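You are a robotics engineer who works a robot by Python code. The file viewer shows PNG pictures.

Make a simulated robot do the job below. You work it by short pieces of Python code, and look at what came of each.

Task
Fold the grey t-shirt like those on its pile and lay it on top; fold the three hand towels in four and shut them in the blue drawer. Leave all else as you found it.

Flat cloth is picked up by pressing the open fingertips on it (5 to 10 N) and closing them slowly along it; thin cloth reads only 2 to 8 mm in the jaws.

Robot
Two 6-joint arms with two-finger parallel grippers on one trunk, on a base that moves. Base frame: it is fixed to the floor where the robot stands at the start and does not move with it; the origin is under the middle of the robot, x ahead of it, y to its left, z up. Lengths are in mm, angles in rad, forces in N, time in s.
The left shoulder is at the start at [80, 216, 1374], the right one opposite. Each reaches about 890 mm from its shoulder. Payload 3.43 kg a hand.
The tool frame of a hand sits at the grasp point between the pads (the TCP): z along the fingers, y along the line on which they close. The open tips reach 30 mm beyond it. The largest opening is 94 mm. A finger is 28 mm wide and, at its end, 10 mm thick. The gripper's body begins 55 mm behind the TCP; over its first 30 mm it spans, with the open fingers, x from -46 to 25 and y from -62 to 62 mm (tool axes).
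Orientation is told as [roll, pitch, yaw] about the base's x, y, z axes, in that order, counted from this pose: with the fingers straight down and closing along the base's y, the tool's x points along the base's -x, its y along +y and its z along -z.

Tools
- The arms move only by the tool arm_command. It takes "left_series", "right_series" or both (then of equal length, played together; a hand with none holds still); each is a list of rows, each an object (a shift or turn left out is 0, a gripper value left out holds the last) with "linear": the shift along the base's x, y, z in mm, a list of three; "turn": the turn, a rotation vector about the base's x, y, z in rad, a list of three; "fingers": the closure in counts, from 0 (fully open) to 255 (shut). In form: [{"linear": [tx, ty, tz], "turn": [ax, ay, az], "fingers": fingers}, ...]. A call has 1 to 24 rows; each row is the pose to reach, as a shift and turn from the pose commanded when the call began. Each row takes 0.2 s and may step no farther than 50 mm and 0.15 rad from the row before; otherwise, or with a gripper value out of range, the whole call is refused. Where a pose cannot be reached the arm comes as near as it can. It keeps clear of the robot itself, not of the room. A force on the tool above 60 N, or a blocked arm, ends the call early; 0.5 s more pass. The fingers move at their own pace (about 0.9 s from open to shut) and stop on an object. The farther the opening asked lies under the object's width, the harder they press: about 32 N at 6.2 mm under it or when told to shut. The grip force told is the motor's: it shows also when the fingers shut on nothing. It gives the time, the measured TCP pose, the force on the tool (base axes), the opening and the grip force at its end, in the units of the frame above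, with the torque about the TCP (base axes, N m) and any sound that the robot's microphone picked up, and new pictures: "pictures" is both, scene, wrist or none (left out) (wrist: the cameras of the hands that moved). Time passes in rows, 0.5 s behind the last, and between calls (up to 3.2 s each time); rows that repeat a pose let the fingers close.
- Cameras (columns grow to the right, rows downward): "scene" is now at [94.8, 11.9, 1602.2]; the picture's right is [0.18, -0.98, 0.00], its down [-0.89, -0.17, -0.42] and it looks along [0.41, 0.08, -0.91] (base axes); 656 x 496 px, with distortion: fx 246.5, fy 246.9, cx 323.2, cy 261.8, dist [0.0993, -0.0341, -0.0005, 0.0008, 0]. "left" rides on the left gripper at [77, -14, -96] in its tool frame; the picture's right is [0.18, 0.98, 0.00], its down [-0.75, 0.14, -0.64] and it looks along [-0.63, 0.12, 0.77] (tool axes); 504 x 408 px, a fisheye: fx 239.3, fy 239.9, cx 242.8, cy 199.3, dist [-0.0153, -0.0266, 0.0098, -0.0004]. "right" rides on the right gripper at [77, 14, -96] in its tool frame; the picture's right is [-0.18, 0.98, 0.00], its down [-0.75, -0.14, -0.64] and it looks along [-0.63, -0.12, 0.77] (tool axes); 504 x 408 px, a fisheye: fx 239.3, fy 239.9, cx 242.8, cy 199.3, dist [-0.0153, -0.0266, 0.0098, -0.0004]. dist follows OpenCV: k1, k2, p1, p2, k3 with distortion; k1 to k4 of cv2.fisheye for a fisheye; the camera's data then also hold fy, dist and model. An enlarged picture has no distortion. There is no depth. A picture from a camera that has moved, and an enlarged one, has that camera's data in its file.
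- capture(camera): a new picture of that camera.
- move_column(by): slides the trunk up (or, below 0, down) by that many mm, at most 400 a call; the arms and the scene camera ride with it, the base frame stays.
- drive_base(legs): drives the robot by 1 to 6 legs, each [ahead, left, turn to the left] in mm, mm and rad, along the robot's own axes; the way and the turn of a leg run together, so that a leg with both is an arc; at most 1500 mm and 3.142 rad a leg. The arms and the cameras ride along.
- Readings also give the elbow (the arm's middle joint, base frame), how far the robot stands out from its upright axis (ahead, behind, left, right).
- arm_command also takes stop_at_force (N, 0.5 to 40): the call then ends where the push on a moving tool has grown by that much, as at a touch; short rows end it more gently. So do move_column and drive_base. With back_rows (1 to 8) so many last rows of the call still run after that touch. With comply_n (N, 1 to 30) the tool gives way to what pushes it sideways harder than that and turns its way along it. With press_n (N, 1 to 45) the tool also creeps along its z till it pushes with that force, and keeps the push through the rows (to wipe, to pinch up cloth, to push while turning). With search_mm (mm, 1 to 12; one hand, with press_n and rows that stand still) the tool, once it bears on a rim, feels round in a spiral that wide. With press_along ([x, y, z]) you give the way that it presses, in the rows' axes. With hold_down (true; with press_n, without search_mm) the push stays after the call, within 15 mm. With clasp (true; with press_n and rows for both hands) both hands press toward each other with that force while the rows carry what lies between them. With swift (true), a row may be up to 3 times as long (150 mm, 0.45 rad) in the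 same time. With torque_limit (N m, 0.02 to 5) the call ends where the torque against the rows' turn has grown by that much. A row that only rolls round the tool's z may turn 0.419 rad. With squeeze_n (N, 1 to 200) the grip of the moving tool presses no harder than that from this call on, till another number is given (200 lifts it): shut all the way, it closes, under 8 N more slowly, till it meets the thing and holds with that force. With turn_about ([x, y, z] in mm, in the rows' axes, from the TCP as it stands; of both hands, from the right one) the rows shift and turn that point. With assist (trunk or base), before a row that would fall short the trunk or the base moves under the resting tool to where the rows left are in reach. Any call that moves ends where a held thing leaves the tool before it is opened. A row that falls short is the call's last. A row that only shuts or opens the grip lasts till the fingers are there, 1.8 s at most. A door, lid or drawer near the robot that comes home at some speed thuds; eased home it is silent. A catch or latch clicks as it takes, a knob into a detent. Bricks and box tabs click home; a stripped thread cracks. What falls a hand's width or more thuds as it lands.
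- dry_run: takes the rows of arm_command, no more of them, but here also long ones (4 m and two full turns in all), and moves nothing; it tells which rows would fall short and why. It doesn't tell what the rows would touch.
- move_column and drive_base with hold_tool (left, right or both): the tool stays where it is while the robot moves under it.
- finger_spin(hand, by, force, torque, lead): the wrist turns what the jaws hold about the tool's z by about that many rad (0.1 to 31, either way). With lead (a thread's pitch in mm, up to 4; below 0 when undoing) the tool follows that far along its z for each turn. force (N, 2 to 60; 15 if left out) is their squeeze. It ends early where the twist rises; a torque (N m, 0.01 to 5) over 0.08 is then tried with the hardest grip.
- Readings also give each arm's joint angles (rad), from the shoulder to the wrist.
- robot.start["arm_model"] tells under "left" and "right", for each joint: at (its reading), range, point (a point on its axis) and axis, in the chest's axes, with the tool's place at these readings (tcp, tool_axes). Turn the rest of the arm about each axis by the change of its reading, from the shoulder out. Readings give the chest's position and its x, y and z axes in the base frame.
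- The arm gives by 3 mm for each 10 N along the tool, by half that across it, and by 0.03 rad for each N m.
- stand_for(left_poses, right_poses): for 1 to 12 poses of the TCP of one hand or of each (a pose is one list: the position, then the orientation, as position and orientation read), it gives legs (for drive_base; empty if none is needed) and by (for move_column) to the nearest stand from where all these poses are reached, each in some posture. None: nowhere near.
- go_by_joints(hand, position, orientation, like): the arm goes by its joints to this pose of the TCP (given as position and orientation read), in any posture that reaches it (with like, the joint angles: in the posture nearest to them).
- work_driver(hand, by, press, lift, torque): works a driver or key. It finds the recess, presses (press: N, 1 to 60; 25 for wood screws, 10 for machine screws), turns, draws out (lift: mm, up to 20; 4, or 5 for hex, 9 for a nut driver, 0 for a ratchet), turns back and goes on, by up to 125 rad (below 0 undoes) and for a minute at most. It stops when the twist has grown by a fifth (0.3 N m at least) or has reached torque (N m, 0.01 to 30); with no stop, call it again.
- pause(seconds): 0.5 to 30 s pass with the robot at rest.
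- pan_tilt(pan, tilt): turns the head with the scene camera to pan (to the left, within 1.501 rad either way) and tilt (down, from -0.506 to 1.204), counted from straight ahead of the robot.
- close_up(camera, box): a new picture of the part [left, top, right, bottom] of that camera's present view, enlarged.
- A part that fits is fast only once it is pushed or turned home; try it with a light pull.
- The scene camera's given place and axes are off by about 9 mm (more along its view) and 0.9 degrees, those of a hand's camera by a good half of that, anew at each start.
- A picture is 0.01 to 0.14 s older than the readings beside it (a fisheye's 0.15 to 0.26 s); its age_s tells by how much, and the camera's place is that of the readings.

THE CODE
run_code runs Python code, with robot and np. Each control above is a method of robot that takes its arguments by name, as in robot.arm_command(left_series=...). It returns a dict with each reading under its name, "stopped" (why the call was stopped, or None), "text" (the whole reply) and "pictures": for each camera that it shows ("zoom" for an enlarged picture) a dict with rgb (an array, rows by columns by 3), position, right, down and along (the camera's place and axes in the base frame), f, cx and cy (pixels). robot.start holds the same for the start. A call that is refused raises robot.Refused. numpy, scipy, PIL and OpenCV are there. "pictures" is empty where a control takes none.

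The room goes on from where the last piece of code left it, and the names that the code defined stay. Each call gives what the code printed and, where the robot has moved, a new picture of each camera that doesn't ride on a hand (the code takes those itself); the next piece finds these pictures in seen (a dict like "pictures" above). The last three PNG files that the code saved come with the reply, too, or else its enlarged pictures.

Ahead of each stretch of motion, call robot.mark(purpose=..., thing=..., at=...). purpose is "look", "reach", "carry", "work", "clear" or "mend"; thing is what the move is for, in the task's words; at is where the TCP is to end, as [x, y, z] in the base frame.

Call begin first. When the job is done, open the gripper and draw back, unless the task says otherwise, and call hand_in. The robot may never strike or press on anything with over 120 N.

Request:
begin()

```text
The code runs in /workdir/runs/start0.
time: 0.0
left_position: [476.2, 267.8, 917.1]
left_orientation: [0.0, 0.0, 0.002]
left_force: [0.0, 0.0, 0.0]
left_moment: [0.0, 0.0, 0.0]
left_gripper_width: 93.9
left_finger_force: 0.0
left_joint angles: [0.131, 0.164, 0.0, 1.84, 0.0, -2.004, -0.129]
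left_elbow: [175.0, 227.9, 1023.0]
right_position: [439.6, -138.2, 842.9]
right_orientation: [0.0, 0.0, 0.0]
right_force: [0.0, 0.0, 0.0]
right_moment: [0.0, 0.0, 0.0]
right_gripper_width: 93.9
right_finger_force: 0.1
right_joint angles: [-0.213, 0.035, 0.0, 1.761, 0.0, -1.796, 0.213]
right_elbow: [129.0, -205.0, 1013.0]
trunk travel left (down, up): [-706.0, 134.0]
robot x, y, heading: [3.9, -2.7, 0.001]
stands out: [520.0, 330.0, 330.0, 300.0]
chest position: [0.3, 0.0, 1374.1]
chest axes: [[1.0, 0.0, -0.0002], [0.0, 1.0, 0.0], [0.0002, 0.0, 1.0]]
head pan, tilt: [0.183, 1.141]
at 0 s; pictures: scene
```

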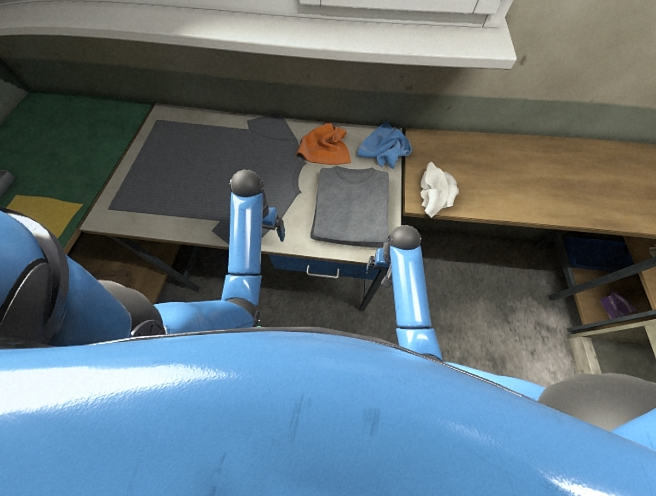

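```python
print(robot.start.keys())
p=robot.start['pictures']['scene']
print({k:v for k,v in p.items() if k!='rgb'})
from PIL import Image
import cv2
def save(pic,name):
    Image.fromarray(pic['rgb']).save(name)
a=robot.close_up(camera='scene',box=[60,80,320,280]); save(a['pictures']['zoom'],'a.png')
print({k:v for k,v in a['pictures']['zoom'].items() if k!='rgb'}, a['pictures']['zoom']['rgb'].shape)
b=robot.close_up(camera='scene',box=[260,100,480,300]); save(b['pictures']['zoom'],'b.png')
c=robot.close_up(camera='scene',box=[295,150,405,260]); save(c['pictures']['zoom'],'c.png')
print(robot.start['arm_model'])
```

```text
dict_keys(['stopped', 'text', 'time', 'left_position', 'left_orientation', 'left_force', 'left_moment', 'left_gripper_width', 'left_finger_force', 'left_joint angles', 'left_elbow', 'right_position', 'right_orientation', 'right_force', 'right_moment', 'right_gripper_width', 'right_finger_force', 'right_joint angles', 'right_elbow', 'trunk travel left (down, up)', 'robot x, y, heading', 'stands out', 'chest position', 'chest axes', 'head pan, tilt', 'pictures', 'arm_model'])
{'position': array([  94.8,   11.9, 1602.2]), 'right': array([ 0.1814, -0.9834,  0.    ]), 'down': array([-0.8941, -0.165 , -0.4163]), 'along': array([ 0.4094,  0.0755, -0.9092]), 'f': 246.5, 'cx': 323.2, 'cy': 261.8, 'fy': 246.9, 'dist': array([ 0.0993, -0.0341, -0.0005,  0.0008,  0.    ]), 'model': 'radial', 'age_s': 0.037}
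{'position': array([  94.8,   11.9, 1602.2]), 'right': array([ 0.1814, -0.9834,  0.    ]), 'down': array([-0.8941, -0.165 , -0.4163]), 'along': array([ 0.4094,  0.0755, -0.9092]), 'f': 642.8, 'cx': 654.9, 'cy': 454.1, 'age_s': 0.037} (502, 656, 3)
{'left': {'at': [0.13125, 0.16336, 0.0, 1.84045, 0.0007, -2.00294, -0.12863], 'range': [[-1.8675, 1.8675], [-1.15192, 2.16421], [0.0, 0.0], [0.03491, 2.56563], [-2.86234, 2.86234], [-2.00713, 2.00713], [-3.00197, 3.00197]], 'point': [[79.7, 215.6, 102.1], [79.7, 215.6, 0.2], [97.3, 217.9, -107.0], [174.5, 228.1, -351.3], [281.3, 242.2, -342.3], [475.6, 267.9, -251.6], [475.7, 267.8, -321.6]], 'axis': [[-0.0002, 0.0, 1.0], [0.1309, -0.9914, 0.0], [0.0, 0.0, 0.0], [0.1309, -0.9914, 0.0], [-0.8998, -0.1188, -0.4198], [0.1306, -0.9914, 0.0006], [-0.0011, 0.0005, 1.0]], 'slides': [False, False, False, False, False, False, False], 'tcp': [475.8, 267.8, -456.6], 'tool_axes': [[-1.0, -0.0024, -0.0011], [-0.0024, 1.0, -0.0005], [0.0011, -0.0005, -1.0]]}, 'right': {'at': [-0.21206, 0.03526, 0.0, 1.76069, 0.0, -1.79559, 0.21241], 'range': [[-1.8675, 1.8675], [-1.15192, 2.16421], [0.0, 0.0], [0.03491, 2.56563], [-2.86234, 2.86234], [-2.00713, 2.00713], [-3.00197, 3.00197]], 'point': [[79.7, -215.7, 102.1], [79.7, -215.7, 0.2], [83.5, -214.9, -108.4], [128.4, -205.2, -360.7], [233.3, -182.6, -374.1], [439.1, -138.3, -325.8], [439.1, -138.3, -395.8]], 'axis': [[0.0002, 0.0, -1.0], [0.2106, -0.9776, 0.0], [0.0, 0.0, 0.0], [0.2106, -0.9776, 0.0], [0.9529, 0.2052, 0.2234], [0.2106, -0.9776, 0.0], [0.0006, 0.0002, -1.0]], 'slides': [False, False, False, False, False, False, False], 'tcp': [439.2, -138.2, -530.8], 'tool_axes': [[-1.0, 0.0002, -0.0006], [0.0002, 1.0, 0.0002], [0.0006, 0.0002, -1.0]]}}
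at 0 s; pictures: a.png, b.png, c.png
```

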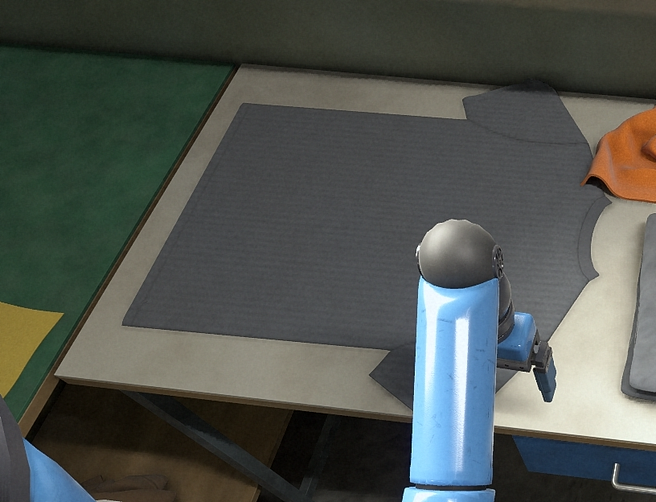

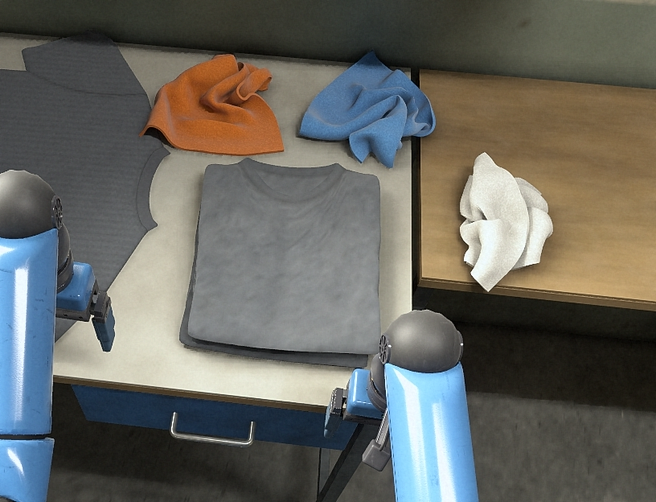

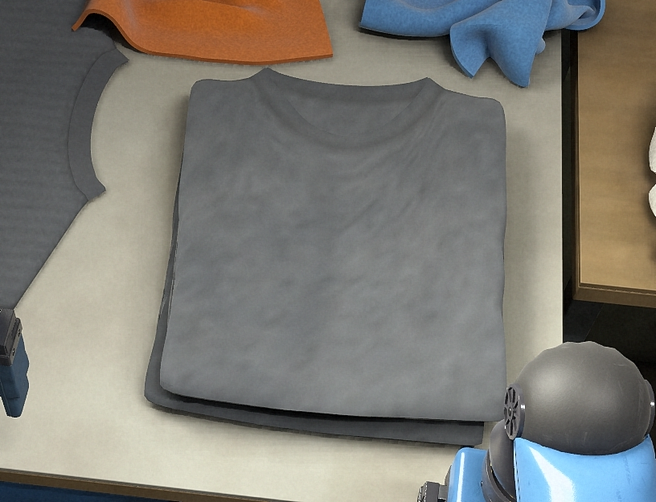

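```python
L0=robot.capture(camera='left')['pictures']['left']; R0=robot.capture(camera='right')['pictures']['right']
S0=robot.capture(camera='scene')['pictures']['scene']
def up(pic,name,s=2):
    Image.fromarray(pic['rgb']).resize((pic['rgb'].shape[1]*s,pic['rgb'].shape[0]*s),Image.LANCZOS).save(name)
up(L0,'a.png');up(R0,'b.png');up(S0,'c.png')
for P in (L0,R0): print({k:v for k,v in P.items() if k!='rgb'})
```

```text
{'position': array([ 398.9,  252. , 1013.6]), 'right': array([-0.1861,  0.9826, -0.0011]), 'down': array([0.7529, 0.1434, 0.6424]), 'along': array([ 0.6312,  0.1188, -0.7664]), 'f': 239.3, 'cx': 242.8, 'cy': 199.3, 'fy': 239.9, 'dist': array([-0.0153, -0.0266,  0.0098, -0.0004]), 'model': 'fisheye', 'age_s': 0.228}
{'position': array([ 362.1, -123.1,  938.8]), 'right': array([ 1.845e-01,  9.829e-01, -2.000e-04]), 'down': array([ 0.7535, -0.1413,  0.642 ]), 'along': array([ 0.631 , -0.1186, -0.7667]), 'f': 239.3, 'cx': 242.8, 'cy': 199.3, 'fy': 239.9, 'dist': array([-0.0153, -0.0266,  0.0098, -0.0004]), 'model': 'fisheye', 'age_s': 0.236}
at 0 s; pictures: a.png, b.png, c.png
```

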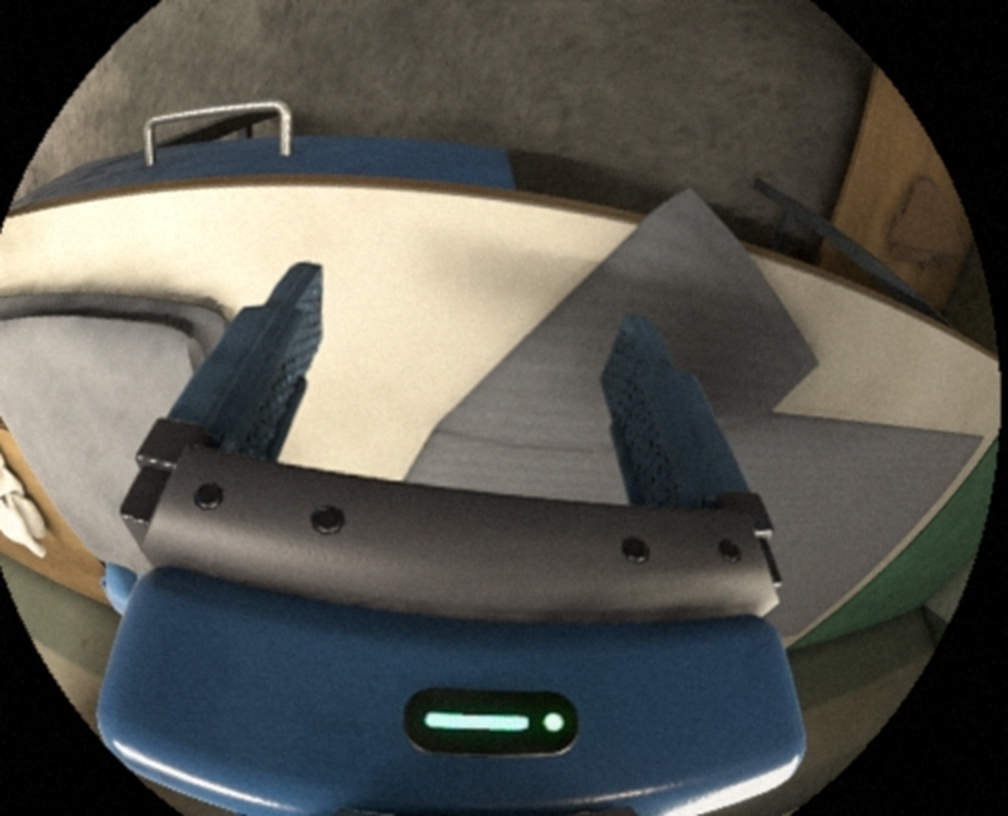

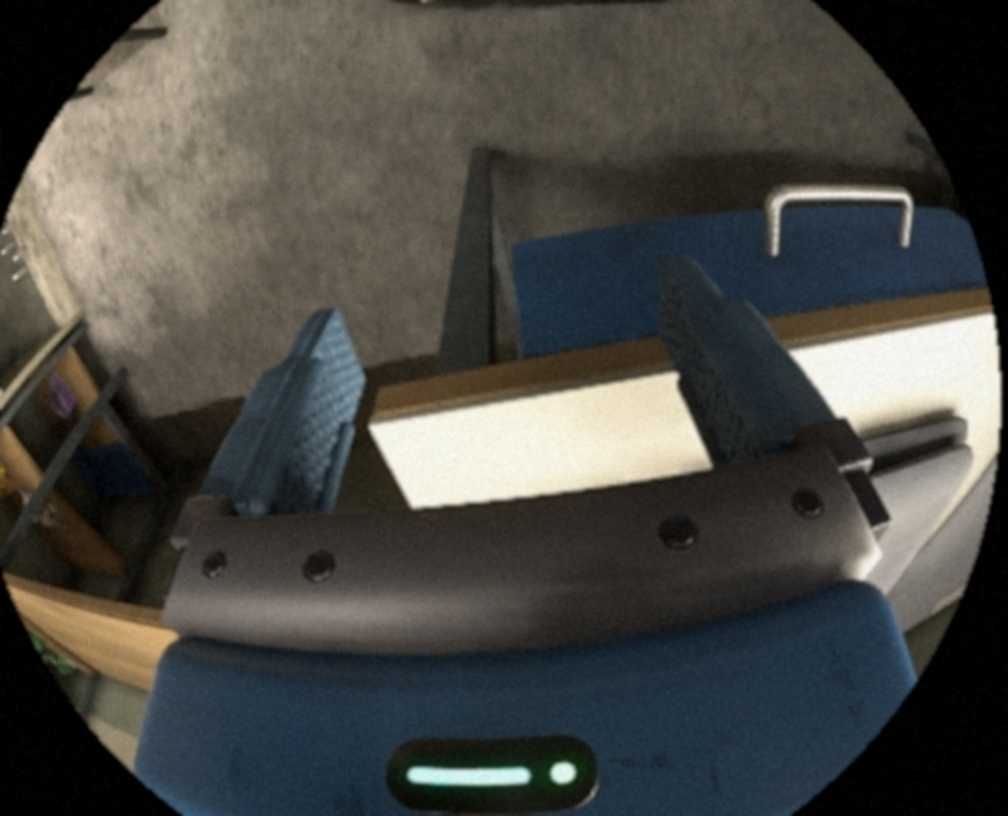

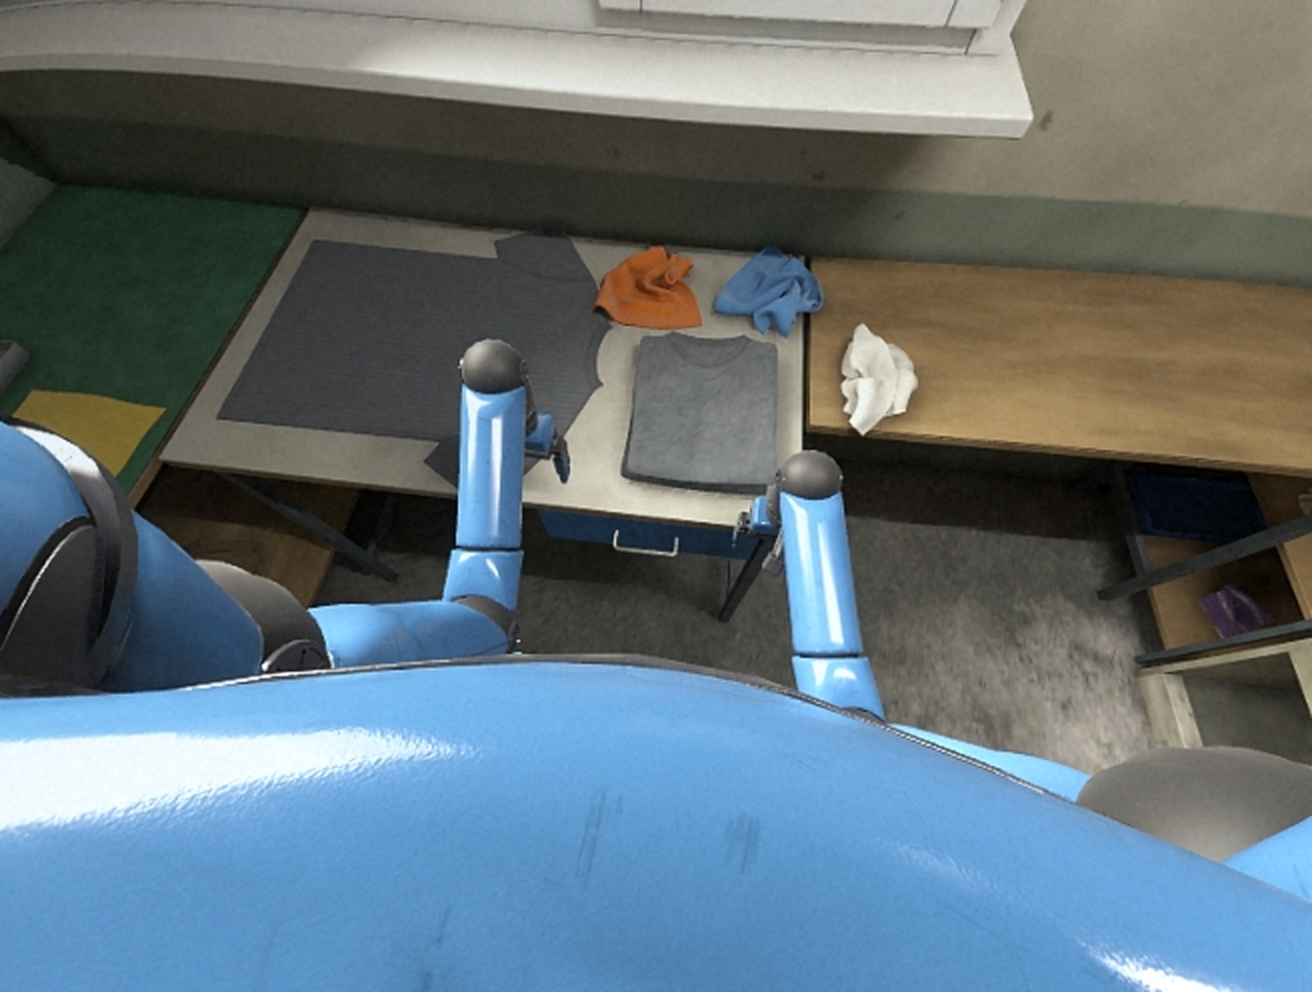

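```python
def ray(P,u,v):
    fx=P['f'];fy=P.get('fy',fx)
    K=np.array([[fx,0,P['cx']],[0,fy,P['cy']],[0,0,1.]])
    pt=np.array([[[u,v]]],float)
    m=P.get('model')
    if m=='fisheye':
        x=(u-P['cx'])/fx;y=(v-P['cy'])/fy
        rd=np.hypot(x,y);k=P['dist'];th=rd
        for i in range(30):
            f=th*(1+k[0]*th**2+k[1]*th**4+k[2]*th**6+k[3]*th**8)-rd
            df=1+3*k[0]*th**2+5*k[1]*th**4+7*k[2]*th**6+9*k[3]*th**8
            th-=f/df
        d=np.array([np.sin(th)*x/max(rd,1e-9),np.sin(th)*y/max(rd,1e-9),np.cos(th)])
    elif m=='radial':
        q=cv2.undistortPointsIter(pt,K,np.array(P['dist']),None,None,(3,100,1e-9))[0,0]; d=np.array([q[0],q[1],1])
    else:
        d=np.array([(u-P['cx'])/fx,(v-P['cy'])/fy,1])
    w=d[0]*P['right']+d[1]*P['down']+d[2]*P['along']
    return np.array(P['position'],float),w/np.linalg.norm(w)
def hit(P,u,v,z):
    o,d=ray(P,u,v);return o+d*(z-o[2])/d[2]
def tri(*obs):
    A=np.zeros((3,3));b=np.zeros(3);rs=[ray(*o) for o in obs]
    for o,d in rs:
        M=np.eye(3)-np.outer(d,d);A+=M;b+=M@o
    X=np.linalg.solve(A,b)
    return X.round(1),[round(float(np.linalg.norm(np.cross(X-o,d))),1) for o,d in rs]
def proj(P,X):
    X=np.atleast_2d(np.array(X,float))-P['position']
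    c=np.stack([X@P['right'],X@P['down'],X@P['along']],1)
    fx=P['f'];fy=P.get('fy',fx);m=P.get('model')
    if m=='fisheye':
        r=np.hypot(c[:,0],c[:,1]);th=np.arctan2(r,c[:,2]);k=P['dist']
        td=th*(1+k[0]*th**2+k[1]*th**4+k[2]*th**6+k[3]*th**8)
        x=td*c[:,0]/np.maximum(r,1e-9);y=td*c[:,1]/np.maximum(r,1e-9)
    else:
        x=c[:,0]/c[:,2];y=c[:,1]/c[:,2]
        if m=='radial':
            k1,k2,p1,p2,k3=P['dist'];r2=x*x+y*y;s=1+k1*r2+k2*r2**2+k3*r2**3
            x,y=x*s+2*p1*x*y+p2*(r2+2*x*x),y*s+p1*(r2+2*y*y)+2*p2*x*y
            bad=(r2>3.2)|(c[:,2]<=0); x=np.where(bad,-99,x)
    return np.stack([x*fx+P['cx'],y*fy+P['cy']],1)
A=a['pictures']['zoom'];B=b['pictures']['zoom'];C=c['pictures']['zoom']
print('sleeve',tri((A,369,375),(L0,817/2,363/2)))
print('armpit',tri((A,390,349),(L0,773/2,411/2)))
print('hem',tri((A,122,325),(L0,982/2,435/2)))
print('handle L',tri((B,173,433),(L0,285/2,106/2),(R0,906/2,196/2)))
print('handle R',tri((B,249,443),(L0,149/2,123/2),(R0,773/2,194/2)))
print('handle L foot',tri((B,175,413),(L0,286/2,154/2),(R0,905/2,246/2)))
print('handle R foot',tri((B,253,423),(L0,151/2,164/2),(R0,775/2,255/2)))
print('pile bl',tri((C,146,399),(L0,218/2,303/2),(R0,964/2,420/2)))
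print('pile top bl',tri((C,162,390),(L0,190/2,337/2),(R0,972/2,449/2)))
```

```text
sleeve (array([519. , 528.2, 770.9]), [0.8, 0.8])
armpit (array([570.7, 514.8, 769.1]), [0.3, 0.3])
hem (array([530.8, 930.8, 781. ]), [0.2, 0.2])
handle L (array([433.4, 133.1, 716.9]), [2.3, 1.6, 2.2])
handle R (array([438.7,  19.4, 715.3]), [2.1, 1.9, 3.1])
handle L foot (array([466.4, 136.8, 719.1]), [1.7, 1.2, 0.9])
handle R foot (array([472. ,  20.6, 717.2]), [0.4, 0.3, 0.5])
pile bl (array([528.7, 136.3, 818.4]), [5.3, 5.7, 2.1])
pile top bl (array([532.4, 126.4, 837.8]), [0.1, 0.4, 0.3])
at 0 s; pictures: none, as the robot has not moved
```

```python
def ortho(Ps,z,xr,yr,s=1.0,grid=100,name=None,marks=()):
    # image: up = +x, left = +y
    if isinstance(Ps,dict): Ps=[Ps]
    xs=np.arange(xr[1],xr[0],-1/s); ys=np.arange(yr[1],yr[0],-1/s)
    Y,X=np.meshgrid(ys,xs); pts=np.stack([X.ravel(),Y.ravel(),np.full(X.size,z)],1)
    out=np.zeros(X.shape+(3,),np.uint8)
    for P in Ps:
        uv=proj(P,pts).astype(np.float32); u=uv[:,0].reshape(X.shape); v=uv[:,1].reshape(X.shape)
        im=cv2.remap(P['rgb'],u,v,cv2.INTER_CUBIC); h,w=P['rgb'].shape[:2]
        ok=(u>=0)&(u<w-1)&(v>=0)&(v<h-1); out[ok]=im[ok]
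    if grid:
        ov=out.copy()
        for gx in range(int(np.ceil(xr[0]/grid))*grid,int(xr[1]),grid):
            r=int((xr[1]-gx)*s); cv2.line(ov,(0,r),(out.shape[1],r),(255,255,0),1); cv2.putText(out,str(gx),(2,r-2),0,0.45,(255,255,0),1); cv2.putText(ov,str(gx),(2,r-2),0,0.45,(255,255,0),1)
        for gy in range(int(np.ceil(yr[0]/grid))*grid,int(yr[1]),grid):
            cc=int((yr[1]-gy)*s); cv2.line(ov,(cc,0),(cc,out.shape[0]),(255,255,0),1); cv2.putText(out,str(gy),(cc+2,12),0,0.45,(255,255,0),1); cv2.putText(ov,str(gy),(cc+2,12),0,0.45,(255,255,0),1)
        out=cv2.addWeighted(out,0.75,ov,0.25,0)
    for m in marks:
        cv2.circle(out,(int((yr[1]-m[1])*s),int((xr[1]-m[0])*s)),4,(255,0,0),1)
    if name: Image.fromarray(out).save(name)
    return out
def zoom(box,cam='scene'):
    return robot.close_up(camera=cam,box=[float(x) for x in box])['pictures']['zoom']
D=zoom([390,110,656,300])
_=ortho([S0,D,A,B],775,(300,1250),(-700,1150),0.8,name='a.png')
E=zoom([290,110,410,185]);save(E,'b.png')
F=zoom([400,150,480,225]);save(F,'c.png')
```

```text
at 0 s; pictures: a.png, b.png, c.png
```

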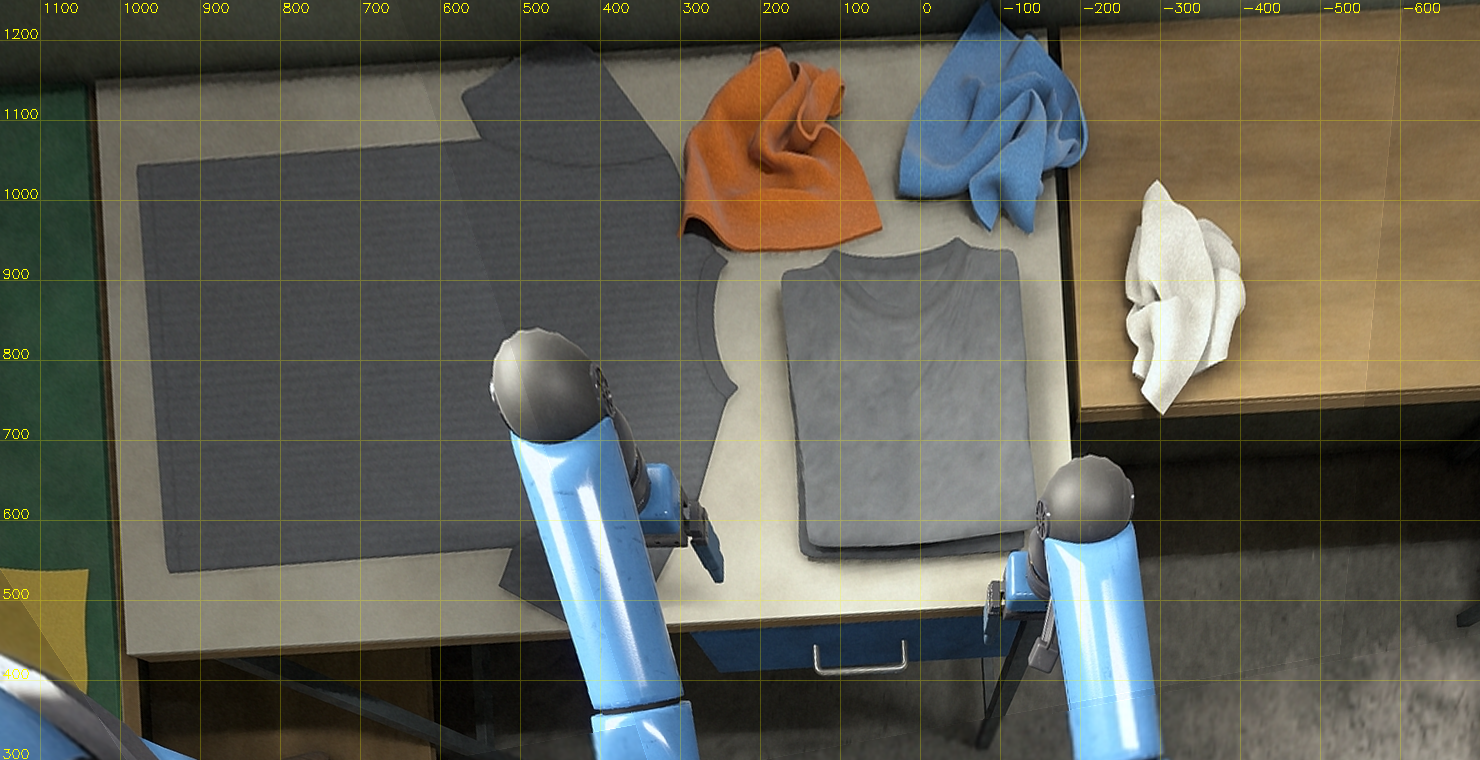

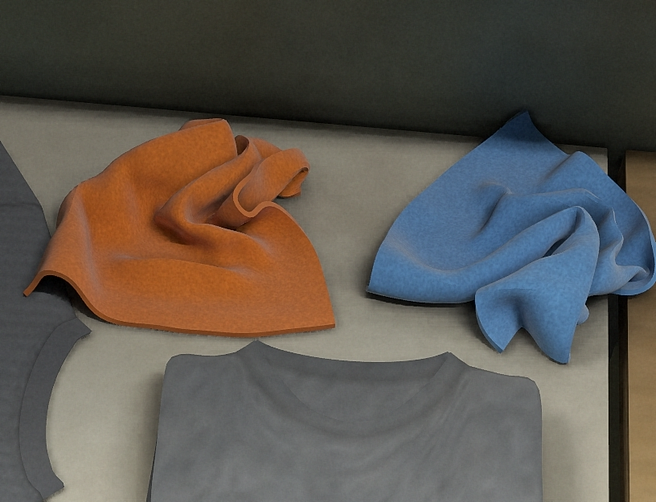

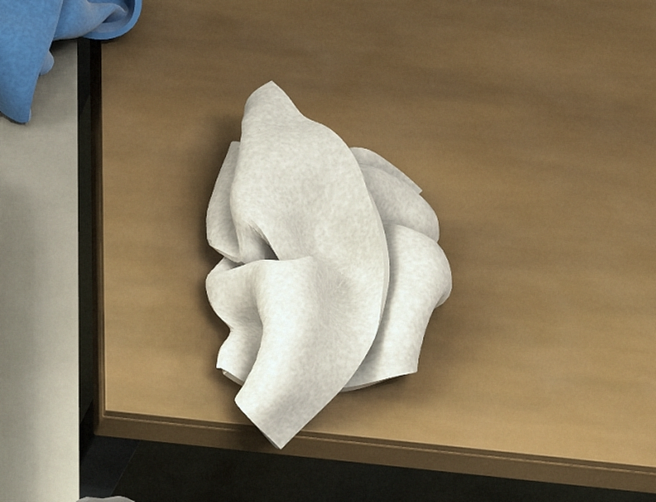

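```python
from scipy.spatial.transform import Rotation as Rot
from scipy.optimize import least_squares
AM=robot.start['arm_model']
R_DOWN=np.diag([-1.,1,-1])
def rpy2R(o): return Rot.from_euler('xyz',o).as_matrix()@R_DOWN
def R2rpy(R): return Rot.from_matrix(R@R_DOWN.T).as_euler('xyz')
def fk(h,q,pts=False):
    m=AM[h];R=np.eye(3);t=np.zeros(3);P=[]
    for i in range(7):
        ax=np.array(m['axis'][i]);p=np.array(m['point'][i])
        P.append(R@p+t)
        if not ax.any(): continue
        Ri=Rot.from_rotvec(ax/np.linalg.norm(ax)*(q[i]-m['at'][i])).as_matrix()
        t=R@(p-Ri@p)+t;R=R@Ri
    tcp=R@np.array(m['tcp'])+t;Rt=R@np.array(m['tool_axes']).T
    return (tcp,Rt,P) if pts else (tcp,Rt)
print(fk('left',[0]*7,True)); print(fk('right',[0]*7,True))
G=zoom([280,135,330,205]);save(G,'a.png')
H=zoom([170,0,370,100],'right');save(H,'b.png')
I=zoom([230,105,320,160]);save(I,'c.png')
for u in (195,265,335):
    print([hit(R0,u,1,z).round() for z in (0,150,300)])
```

```text
(array([  79.93624056,  215.64111176, -884.69389732]), array([[-1.00000347e+00, -4.68530642e-05,  1.56903772e-04],
       [-4.63076109e-05,  1.00000300e+00, -3.12413268e-05],
       [-1.58102757e-04, -2.86087516e-05, -1.00000072e+00]]), [array([ 79.7, 215.6, 102.1]), array([7.97001753e+01, 2.15602667e+02, 2.00000035e-01]), array([  79.77927749,  215.5818935 , -108.45948327]), array([ 116.88231001,  215.59630492, -362.17139621]), array([  79.84880677,  215.59661443, -463.73206595]), array([  79.9381029 ,  215.6473495 , -679.69377425]), array([  79.96339953,  215.57771541, -749.6938779 ])])
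(array([  79.86352865, -215.59949481, -884.82260213]), array([[-1.00000015e+00, -1.49941469e-04,  2.73134575e-04],
       [-1.50031130e-04,  1.00000002e+00,  1.11285982e-04],
       [-2.73191270e-04,  1.11125013e-04, -1.00000016e+00]]), [array([  79.7, -215.7,  102.1]), array([ 7.97004565e+01, -2.15695711e+02,  2.00000091e-01]), array([  79.75334423, -215.70932919, -108.4693931 ]), array([ 116.7674875 , -215.66732042, -362.23176508]), array([  79.74923578, -215.66577144, -463.8387483 ]), array([  79.83256742, -215.69046861, -679.8225728 ]), array([  79.80768103, -215.68752506, -749.82256831])])
[array([ 182., -266.,    0.]), array([ 211., -243.,  150.]), array([ 240., -220.,  300.])]
[array([238., -19.,   0.]), array([258., -35., 150.]), array([277., -52., 300.])]
[array([246., 251.,   0.]), array([264., 191., 150.]), array([283., 132., 300.])]
at 0 s; pictures: a.png, b.png, c.png
```

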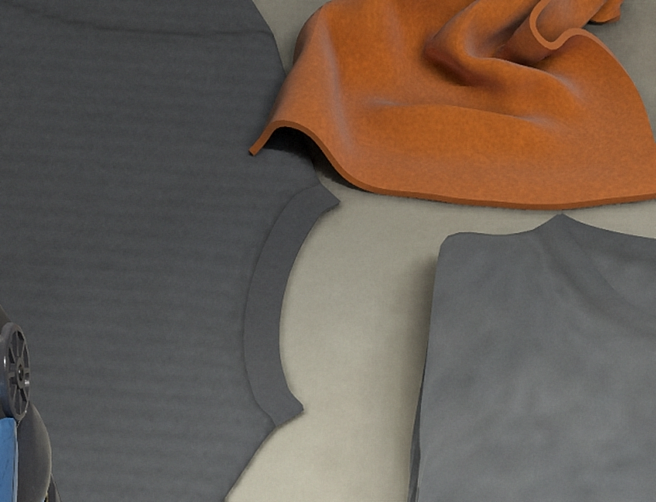

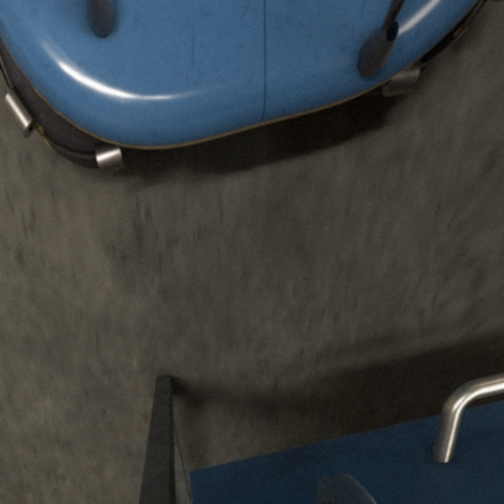

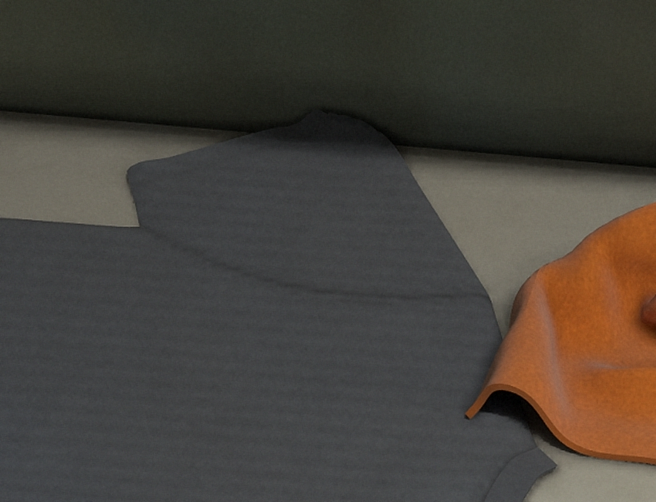

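```python
J=zoom([90,215,230,320]);save(J,'a.png')
K=zoom([330,240,420,320]);save(K,'b.png')
print('left foot',hit(S0,198,290,0),'right foot',hit(S0,362,309,0), tri((S0,362,309),(R0,482/2,148/2)))
print('left foot tri',tri((S0,198,290),(L0,757/2,183/2)))
for z in (1000,1050,1100,1150,1200): print(z,hit(S0,515,61,z).round(),hit(S0,506,20,z).round(),hit(S0,300,49,z).round())
def ik(h,p,R,q0=None):
    m=AM[h];idx=[0,1,3,4,5,6]
    lo=np.array([m['range'][i][0] for i in idx]);hi=np.array([m['range'][i][1] for i in idx])
    q0=np.array(m['at'] if q0 is None else q0,float)
    def f(x):
        q=np.zeros(7);q[idx]=x;t,Rt=fk(h,q)
        return np.r_[t-p,200*Rot.from_matrix(Rt@R.T).as_rotvec()]
    r=least_squares(f,np.clip(q0[idx],lo+1e-4,hi-1e-4),bounds=(lo,hi),xtol=1e-6,ftol=1e-6)
    q=np.zeros(7);q[idx]=r.x
    return q,np.linalg.norm(r.fun)
for H_ in (1374,1274,1174,1100):
  for t in (0,20,35,45):
    R=Rot.from_rotvec([0,-np.radians(t),0]).as_matrix()@R_DOWN
    ok=[];q=None
    for x in range(160,1000,20):
        tip=np.array([x,300,775-H_]);p=tip-30*R[:,2]
        q,e=ik('left',p,R,q)
        if e<1 and q[3]>0.25: ok.append(x)
    print(H_,t,(min(ok),max(ok)) if ok else None)
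```

```text
left foot [ 4.62394913e+02  9.26713658e+02 -2.27373675e-13] right foot [ 528.99273977 -165.91951891    0.        ] (array([ 507.1, -156.9,   80.8]), [0.0, 0.0])
left foot tri (array([475.1, 959.2, -65.5]), [4.6, 4.6])
1000 [1334. -510. 1000.] [1629. -502. 1000.] [1287.  329. 1000.]
1050 [1231. -466. 1050.] [1502. -460. 1050.] [1188.  302. 1050.]
1100 [1128. -423. 1100.] [1374. -417. 1100.] [1089.  276. 1100.]
1150 [1025. -380. 1150.] [1247. -374. 1150.] [ 990.  250. 1150.]
1200 [ 922. -336. 1200.] [1120. -332. 1200.] [ 891.  224. 1200.]
1374 0 (160, 640)
1374 20 (160, 720)
1374 35 (200, 740)
1374 45 (220, 760)
1274 0 (160, 700)
1274 20 (160, 760)
1274 35 (200, 800)
1274 45 (220, 820)
1174 0 (640, 720)
1174 20 (340, 800)
1174 35 (380, 860)
1174 45 (360, 880)
1100 0 (700, 740)
1100 20 (620, 820)
1100 35 (440, 860)
1100 45 (460, 900)
at 0 s; pictures: a.png, b.png
```

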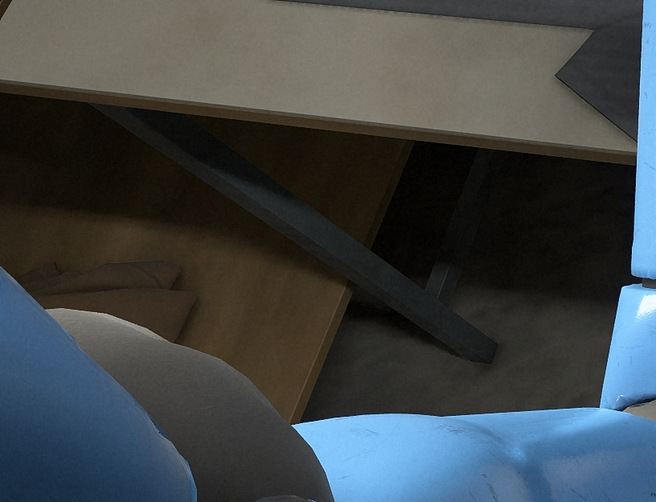

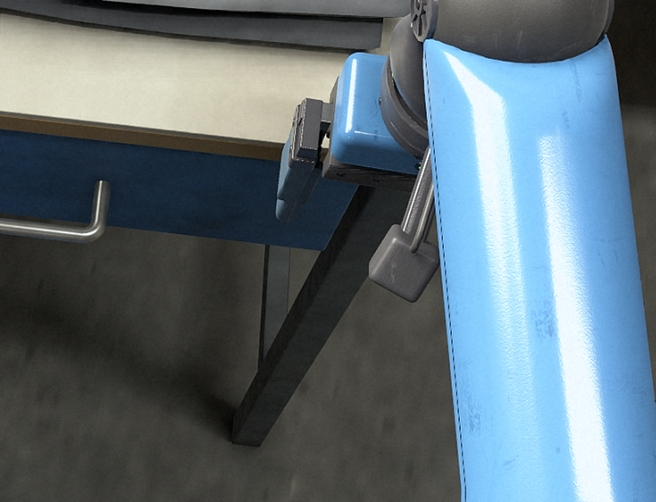

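```python
robot.mark(purpose='look',thing='the floor on the way to the grey t-shirt',at=[476,268,917])
r=robot.pan_tilt(pan=1.1,tilt=0.95)
S1=r['pictures']['scene'];up(S1,'a.png')
_=ortho([S1],775,(-600,1250),(0,1600),0.6,name='b.png')
print(r['text'])
```

```text
time: 1.6
left_position: [476.2, 267.8, 917.1]
left_orientation: [0.0, 0.0, 0.002]
left_force: [-0.1, 0.1, -0.1]
left_moment: [-0.01, -0.01, 0.0]
left_gripper_width: 93.9
left_finger_force: 0.0
left_joint angles: [0.131, 0.164, 0.0, 1.84, 0.0, -2.004, -0.129]
left_elbow: [175.0, 227.9, 1023.0]
right_position: [439.5, -138.2, 842.9]
right_orientation: [0.0, 0.0, 0.0]
right_force: [0.2, -0.1, 0.1]
right_moment: [0.0, 0.01, 0.01]
right_gripper_width: 93.9
right_finger_force: 0.1
right_joint angles: [-0.213, 0.035, 0.0, 1.761, 0.0, -1.796, 0.213]
right_elbow: [129.0, -205.0, 1013.0]
trunk travel left (down, up): [-706.0, 134.0]
robot x, y, heading: [3.9, -2.7, 0.001]
stands out: [520.0, 330.0, 330.0, 300.0]
chest position: [0.3, 0.0, 1374.1]
chest axes: [[1.0, 0.0, -0.0002], [0.0, 1.0, 0.0], [0.0002, 0.0, 1.0]]
head pan, tilt: [1.1, 0.951]
at 2 s; pictures: scene, a.png, b.png
```

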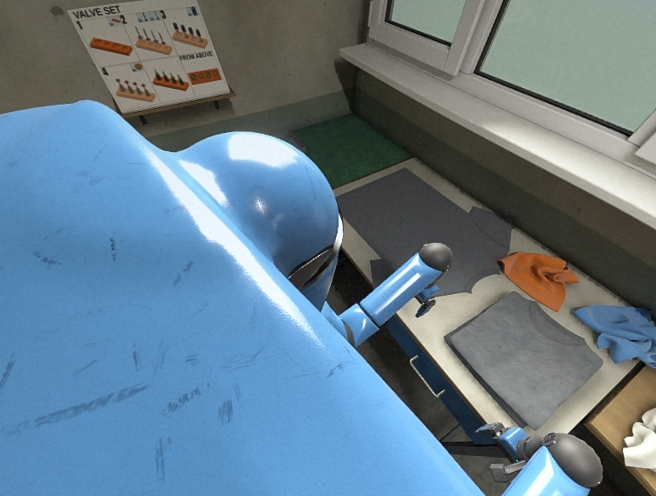

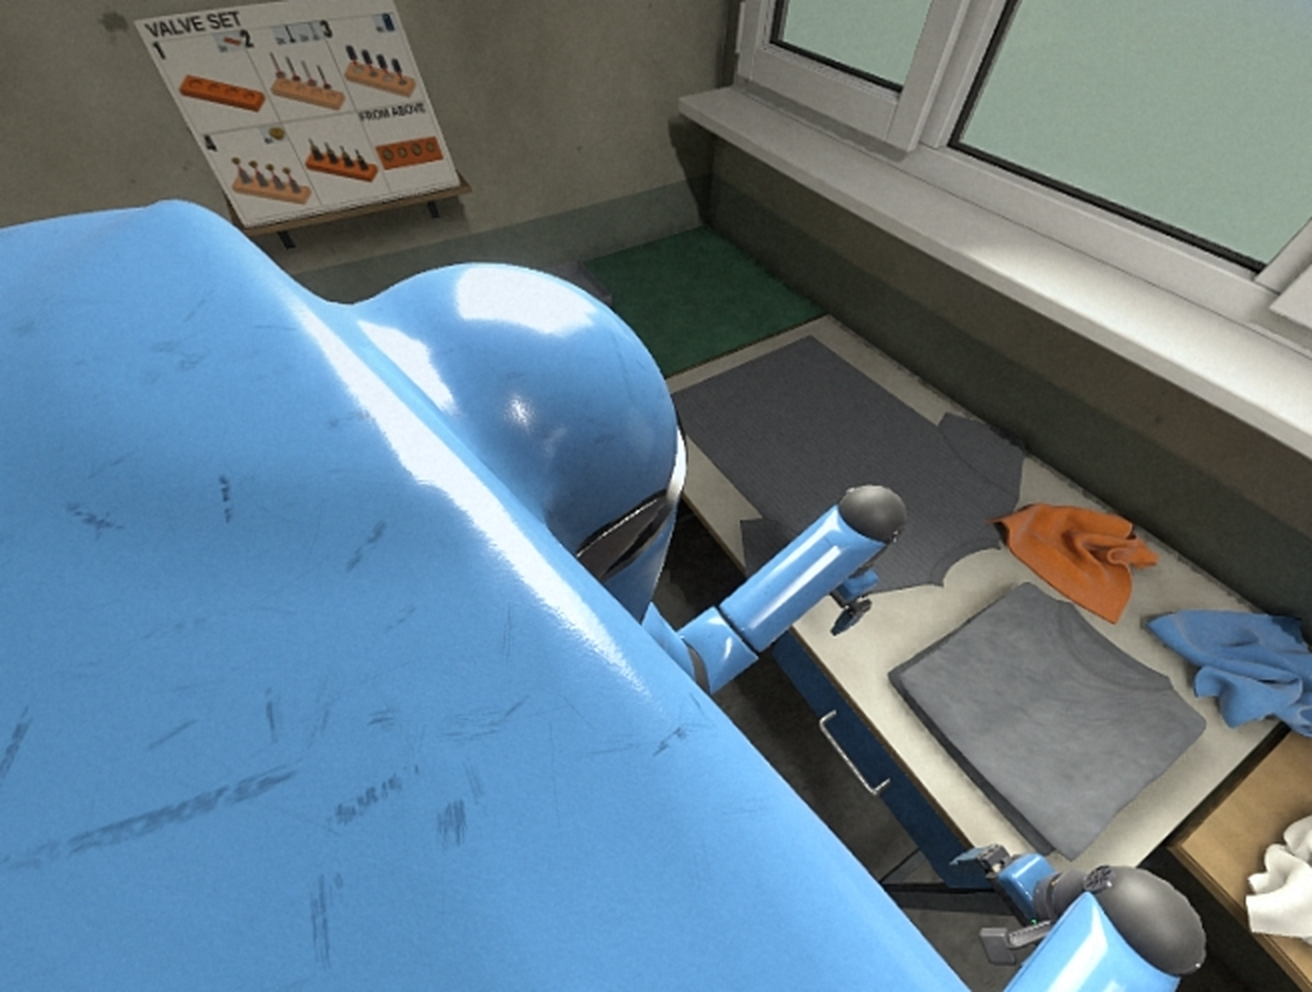

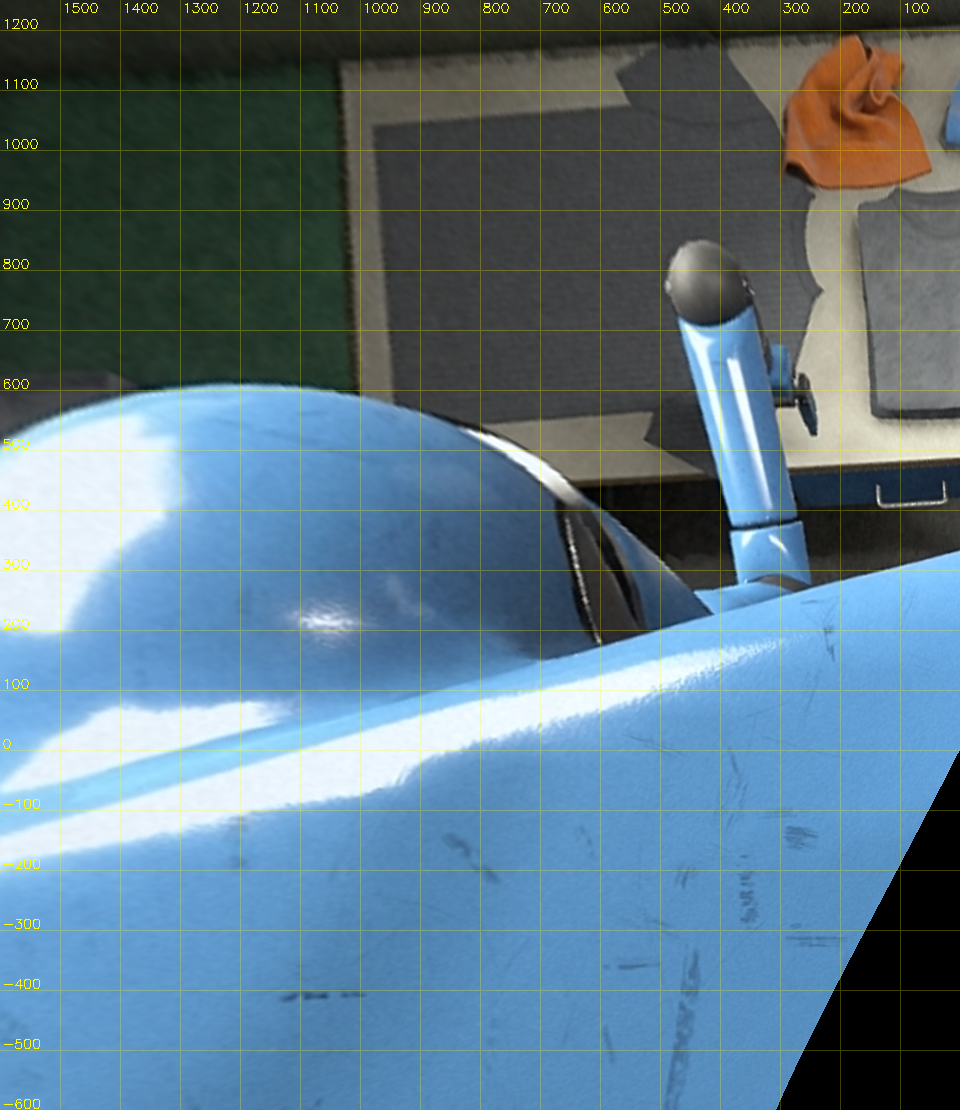

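```python
from scipy.interpolate import PchipInterpolator
from scipy.spatial.transform import Slerp
ST={'r':r}
def upd(r,show=True):
    ST['r']=r
    if show:
        s=f"t={r['time']} stop={r['stopped']} base={r['robot x, y, heading']} chest={r['chest position']}"
        for h in ('left','right'):
            s+=f"\n {h}: p={r[h+'_position']} o={r[h+'_orientation']} F={r[h+'_force']} w={r[h+'_gripper_width']} g={r[h+'_finger_force']} q={r[h+'_joint angles']}"
        known=set(robot.start.keys())
        for k in r:
            if k not in known: s+=f"\n {k}: {r[k]}"
        print(s)
    return r
def cur(h): r=ST['r']; return np.array(r[h+'_position'],float),rpy2R(r[h+'_orientation'])
def ori(yaw=0,pitch=0,roll=0,spin=0):
    # yaw about z (rad); pitch deg: fingers point forward (+x of the yawed frame); roll deg: fingers point to the left; spin rad about own axis (as yaw when upright)
    return (Rot.from_rotvec([0,0,yaw])*Rot.from_rotvec([0,-np.radians(pitch),0])*Rot.from_rotvec([np.radians(roll),0,0])*Rot.from_rotvec([0,0,spin])).as_matrix()@R_DOWN
def cnt(w): return int(round(np.clip(255*(1-w/94.),0,255)))
def tcp(tip,R): return np.array(tip,float)-30*R[:,2]
def tipof(h): p,R=cur(h); return p+30*R[:,2]
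def plan(left=None,right=None,v=40,w=0.12,n=None,ease=True,start=None):
    W={h:x for h,x in (('left',left),('right',right)) if x}
    m=max(len(x) for x in W.values()); D={}
    for h,x in W.items():
        x=list(x)+[x[-1]]*(m-len(x)); p0,R0=cur(h) if not start else start[h]
        P=[p0];Rs=[R0];Fg=[None]
        for e in x:
            P.append(np.array(e[0],float));Rs.append(e[1] if len(e)>1 and e[1] is not None else Rs[-1]);Fg.append(e[2] if len(e)>2 else None)
        D[h]=(np.array(P),Rot.from_matrix(np.array(Rs)),Fg)
    c=[0]
    for i in range(m):
        c.append(c[-1]+max(0.3,*[max(np.linalg.norm(D[h][0][i+1]-D[h][0][i])/v,(D[h][1][i+1]*D[h][1][i].inv()).magnitude()/w) for h in D]))
    c=np.array(c); N=n or max(1,int(np.ceil(c[-1]+(1.5 if ease else 0))))
    while True:
        wts=np.ones(N)
        if ease and N>=3: wts[0]=0.5;wts[-1]=0.4
        if ease and N>=6: wts[1]=0.85;wts[-2]=0.75
        s=np.minimum(np.cumsum(wts)/wts.sum()*c[-1],c[-1]); out={};ok=True
        for h,(P,Rs,Fg) in D.items():
            pp=PchipInterpolator(c,P)(s); rr=Slerp(c,Rs)(s)
            if np.linalg.norm(np.diff(np.vstack([P[0],pp]),axis=0),axis=1).max()>49: ok=False
            ra=Rot.concatenate([Rs[0],rr])
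            if (ra[1:]*ra[:-1].inv()).magnitude().max()>0.147: ok=False
            fg=[]
            for k in range(N):
                seg=min(int(np.searchsorted(c,s[k]-1e-9)),m); f=[x for x in Fg[:seg+1] if x is not None]
                fg.append(f[-1] if f else None)
            out[h]=(pp,rr,fg,P[0],Rs[0])
        if ok: return out
        N+=1
def rows_of(pl,a=0,b=None):
    kw={}
    for h,(pp,rr,fg,p0,R0) in pl.items():
        if a>0: p0=pp[a-1];R0=rr[a-1]
        rows=[]
        for k in range(a,min(b or len(pp),len(pp))):
            d={'linear':[float(x) for x in pp[k]-p0],'turn':[float(x) for x in (rr[k]*R0.inv()).as_rotvec()]}
            if fg[k] is not None: d['fingers']=int(fg[k])
            rows.append(d)
        kw[h+'_series']=rows
    return kw
def dry(left=None,right=None,**k):
    pl=plan(left,right,**k);N=len(next(iter(pl.values()))[0])
    kw=rows_of(pl)
    if N>24:
        idx=np.unique(np.linspace(0,N-1,24).round().astype(int)); kw={h:[x[i] for i in idx] for h,x in kw.items()}
    t=robot.dry_run(**kw)['text'];print(N,'rows:',t);return t
def mv(left=None,right=None,v=40,w=0.12,n=None,ease=True,show=True,**kw):
    pl=plan(left,right,v,w,n,ease);N=len(next(iter(pl.values()))[0]);k=int(np.ceil(N/24));step=int(np.ceil(N/k))
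    for a_ in range(0,N,step):
        r=robot.arm_command(**rows_of(pl,a_,a_+step),**kw)
        ST['r']=r
        if r['stopped']: break
    return upd(r,show)
def cap(c='scene'): return robot.capture(camera=c)['pictures'][c]
def L3(x): return [float(round(v,1)) for v in x]
robot.mark(purpose='reach',thing='grey t-shirt, near hem corner and sleeve',at=[548,905,900])
upd(robot.pan_tilt(pan=0.0,tilt=1.1),False)
mv([([505,277,900],ori(0),cnt(56))],[([415,-182,880],ori(0),cnt(56))])
r=upd(robot.drive_base(legs=[[80,590,0.074]]))
S2=r['pictures']['scene'];up(S2,'a.png')
L1=cap('left');R1=cap('right');up(L1,'b.png');up(R1,'c.png')
```

```text
t=4.6 stop=None base=[3.9, -2.7, 0.001] chest=[0.3, 0.1, 1374.1]
 left: p=[505.0, 277.0, 899.9] o=[0.0, 0.0, 0.002] F=[-0.2, 0.7, 1.1] w=56.1 g=0.1 q=[0.143, 0.23, 0.0, 1.695, 0.0, -1.925, -0.141]
 right: p=[414.9, -181.7, 880.0] o=[0.0, 0.0, 0.0] F=[-0.7, 1.4, -1.0] w=56.1 g=0.0 q=[-0.101, -0.031, 0.0, 1.953, 0.0, -1.922, 0.101]
 left joints allow a turn about the tool's z of: [2.793, -3.142]
 right joints allow a turn about the tool's z of: [2.793, -2.967]
t=8.2 stop=None base=[58.5, 590.9, 0.076] chest=[58.0, 586.3, 1374.1]
 left: p=[540.2, 901.2, 900.5] o=[0.002, 0.0, 0.079] F=[2.1, 1.3, 0.2] w=56.1 g=0.0 q=[0.143, 0.229, 0.0, 1.696, 0.0, -1.925, -0.141]
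 right: p=[485.4, 437.0, 879.8] o=[0.002, 0.0, 0.075] F=[0.7, 0.6, 0.0] w=56.1 g=0.2 q=[-0.101, -0.031, 0.0, 1.953, 0.0, -1.922, 0.101]
at 8 s; pictures: scene, a.png, b.png, c.png
```

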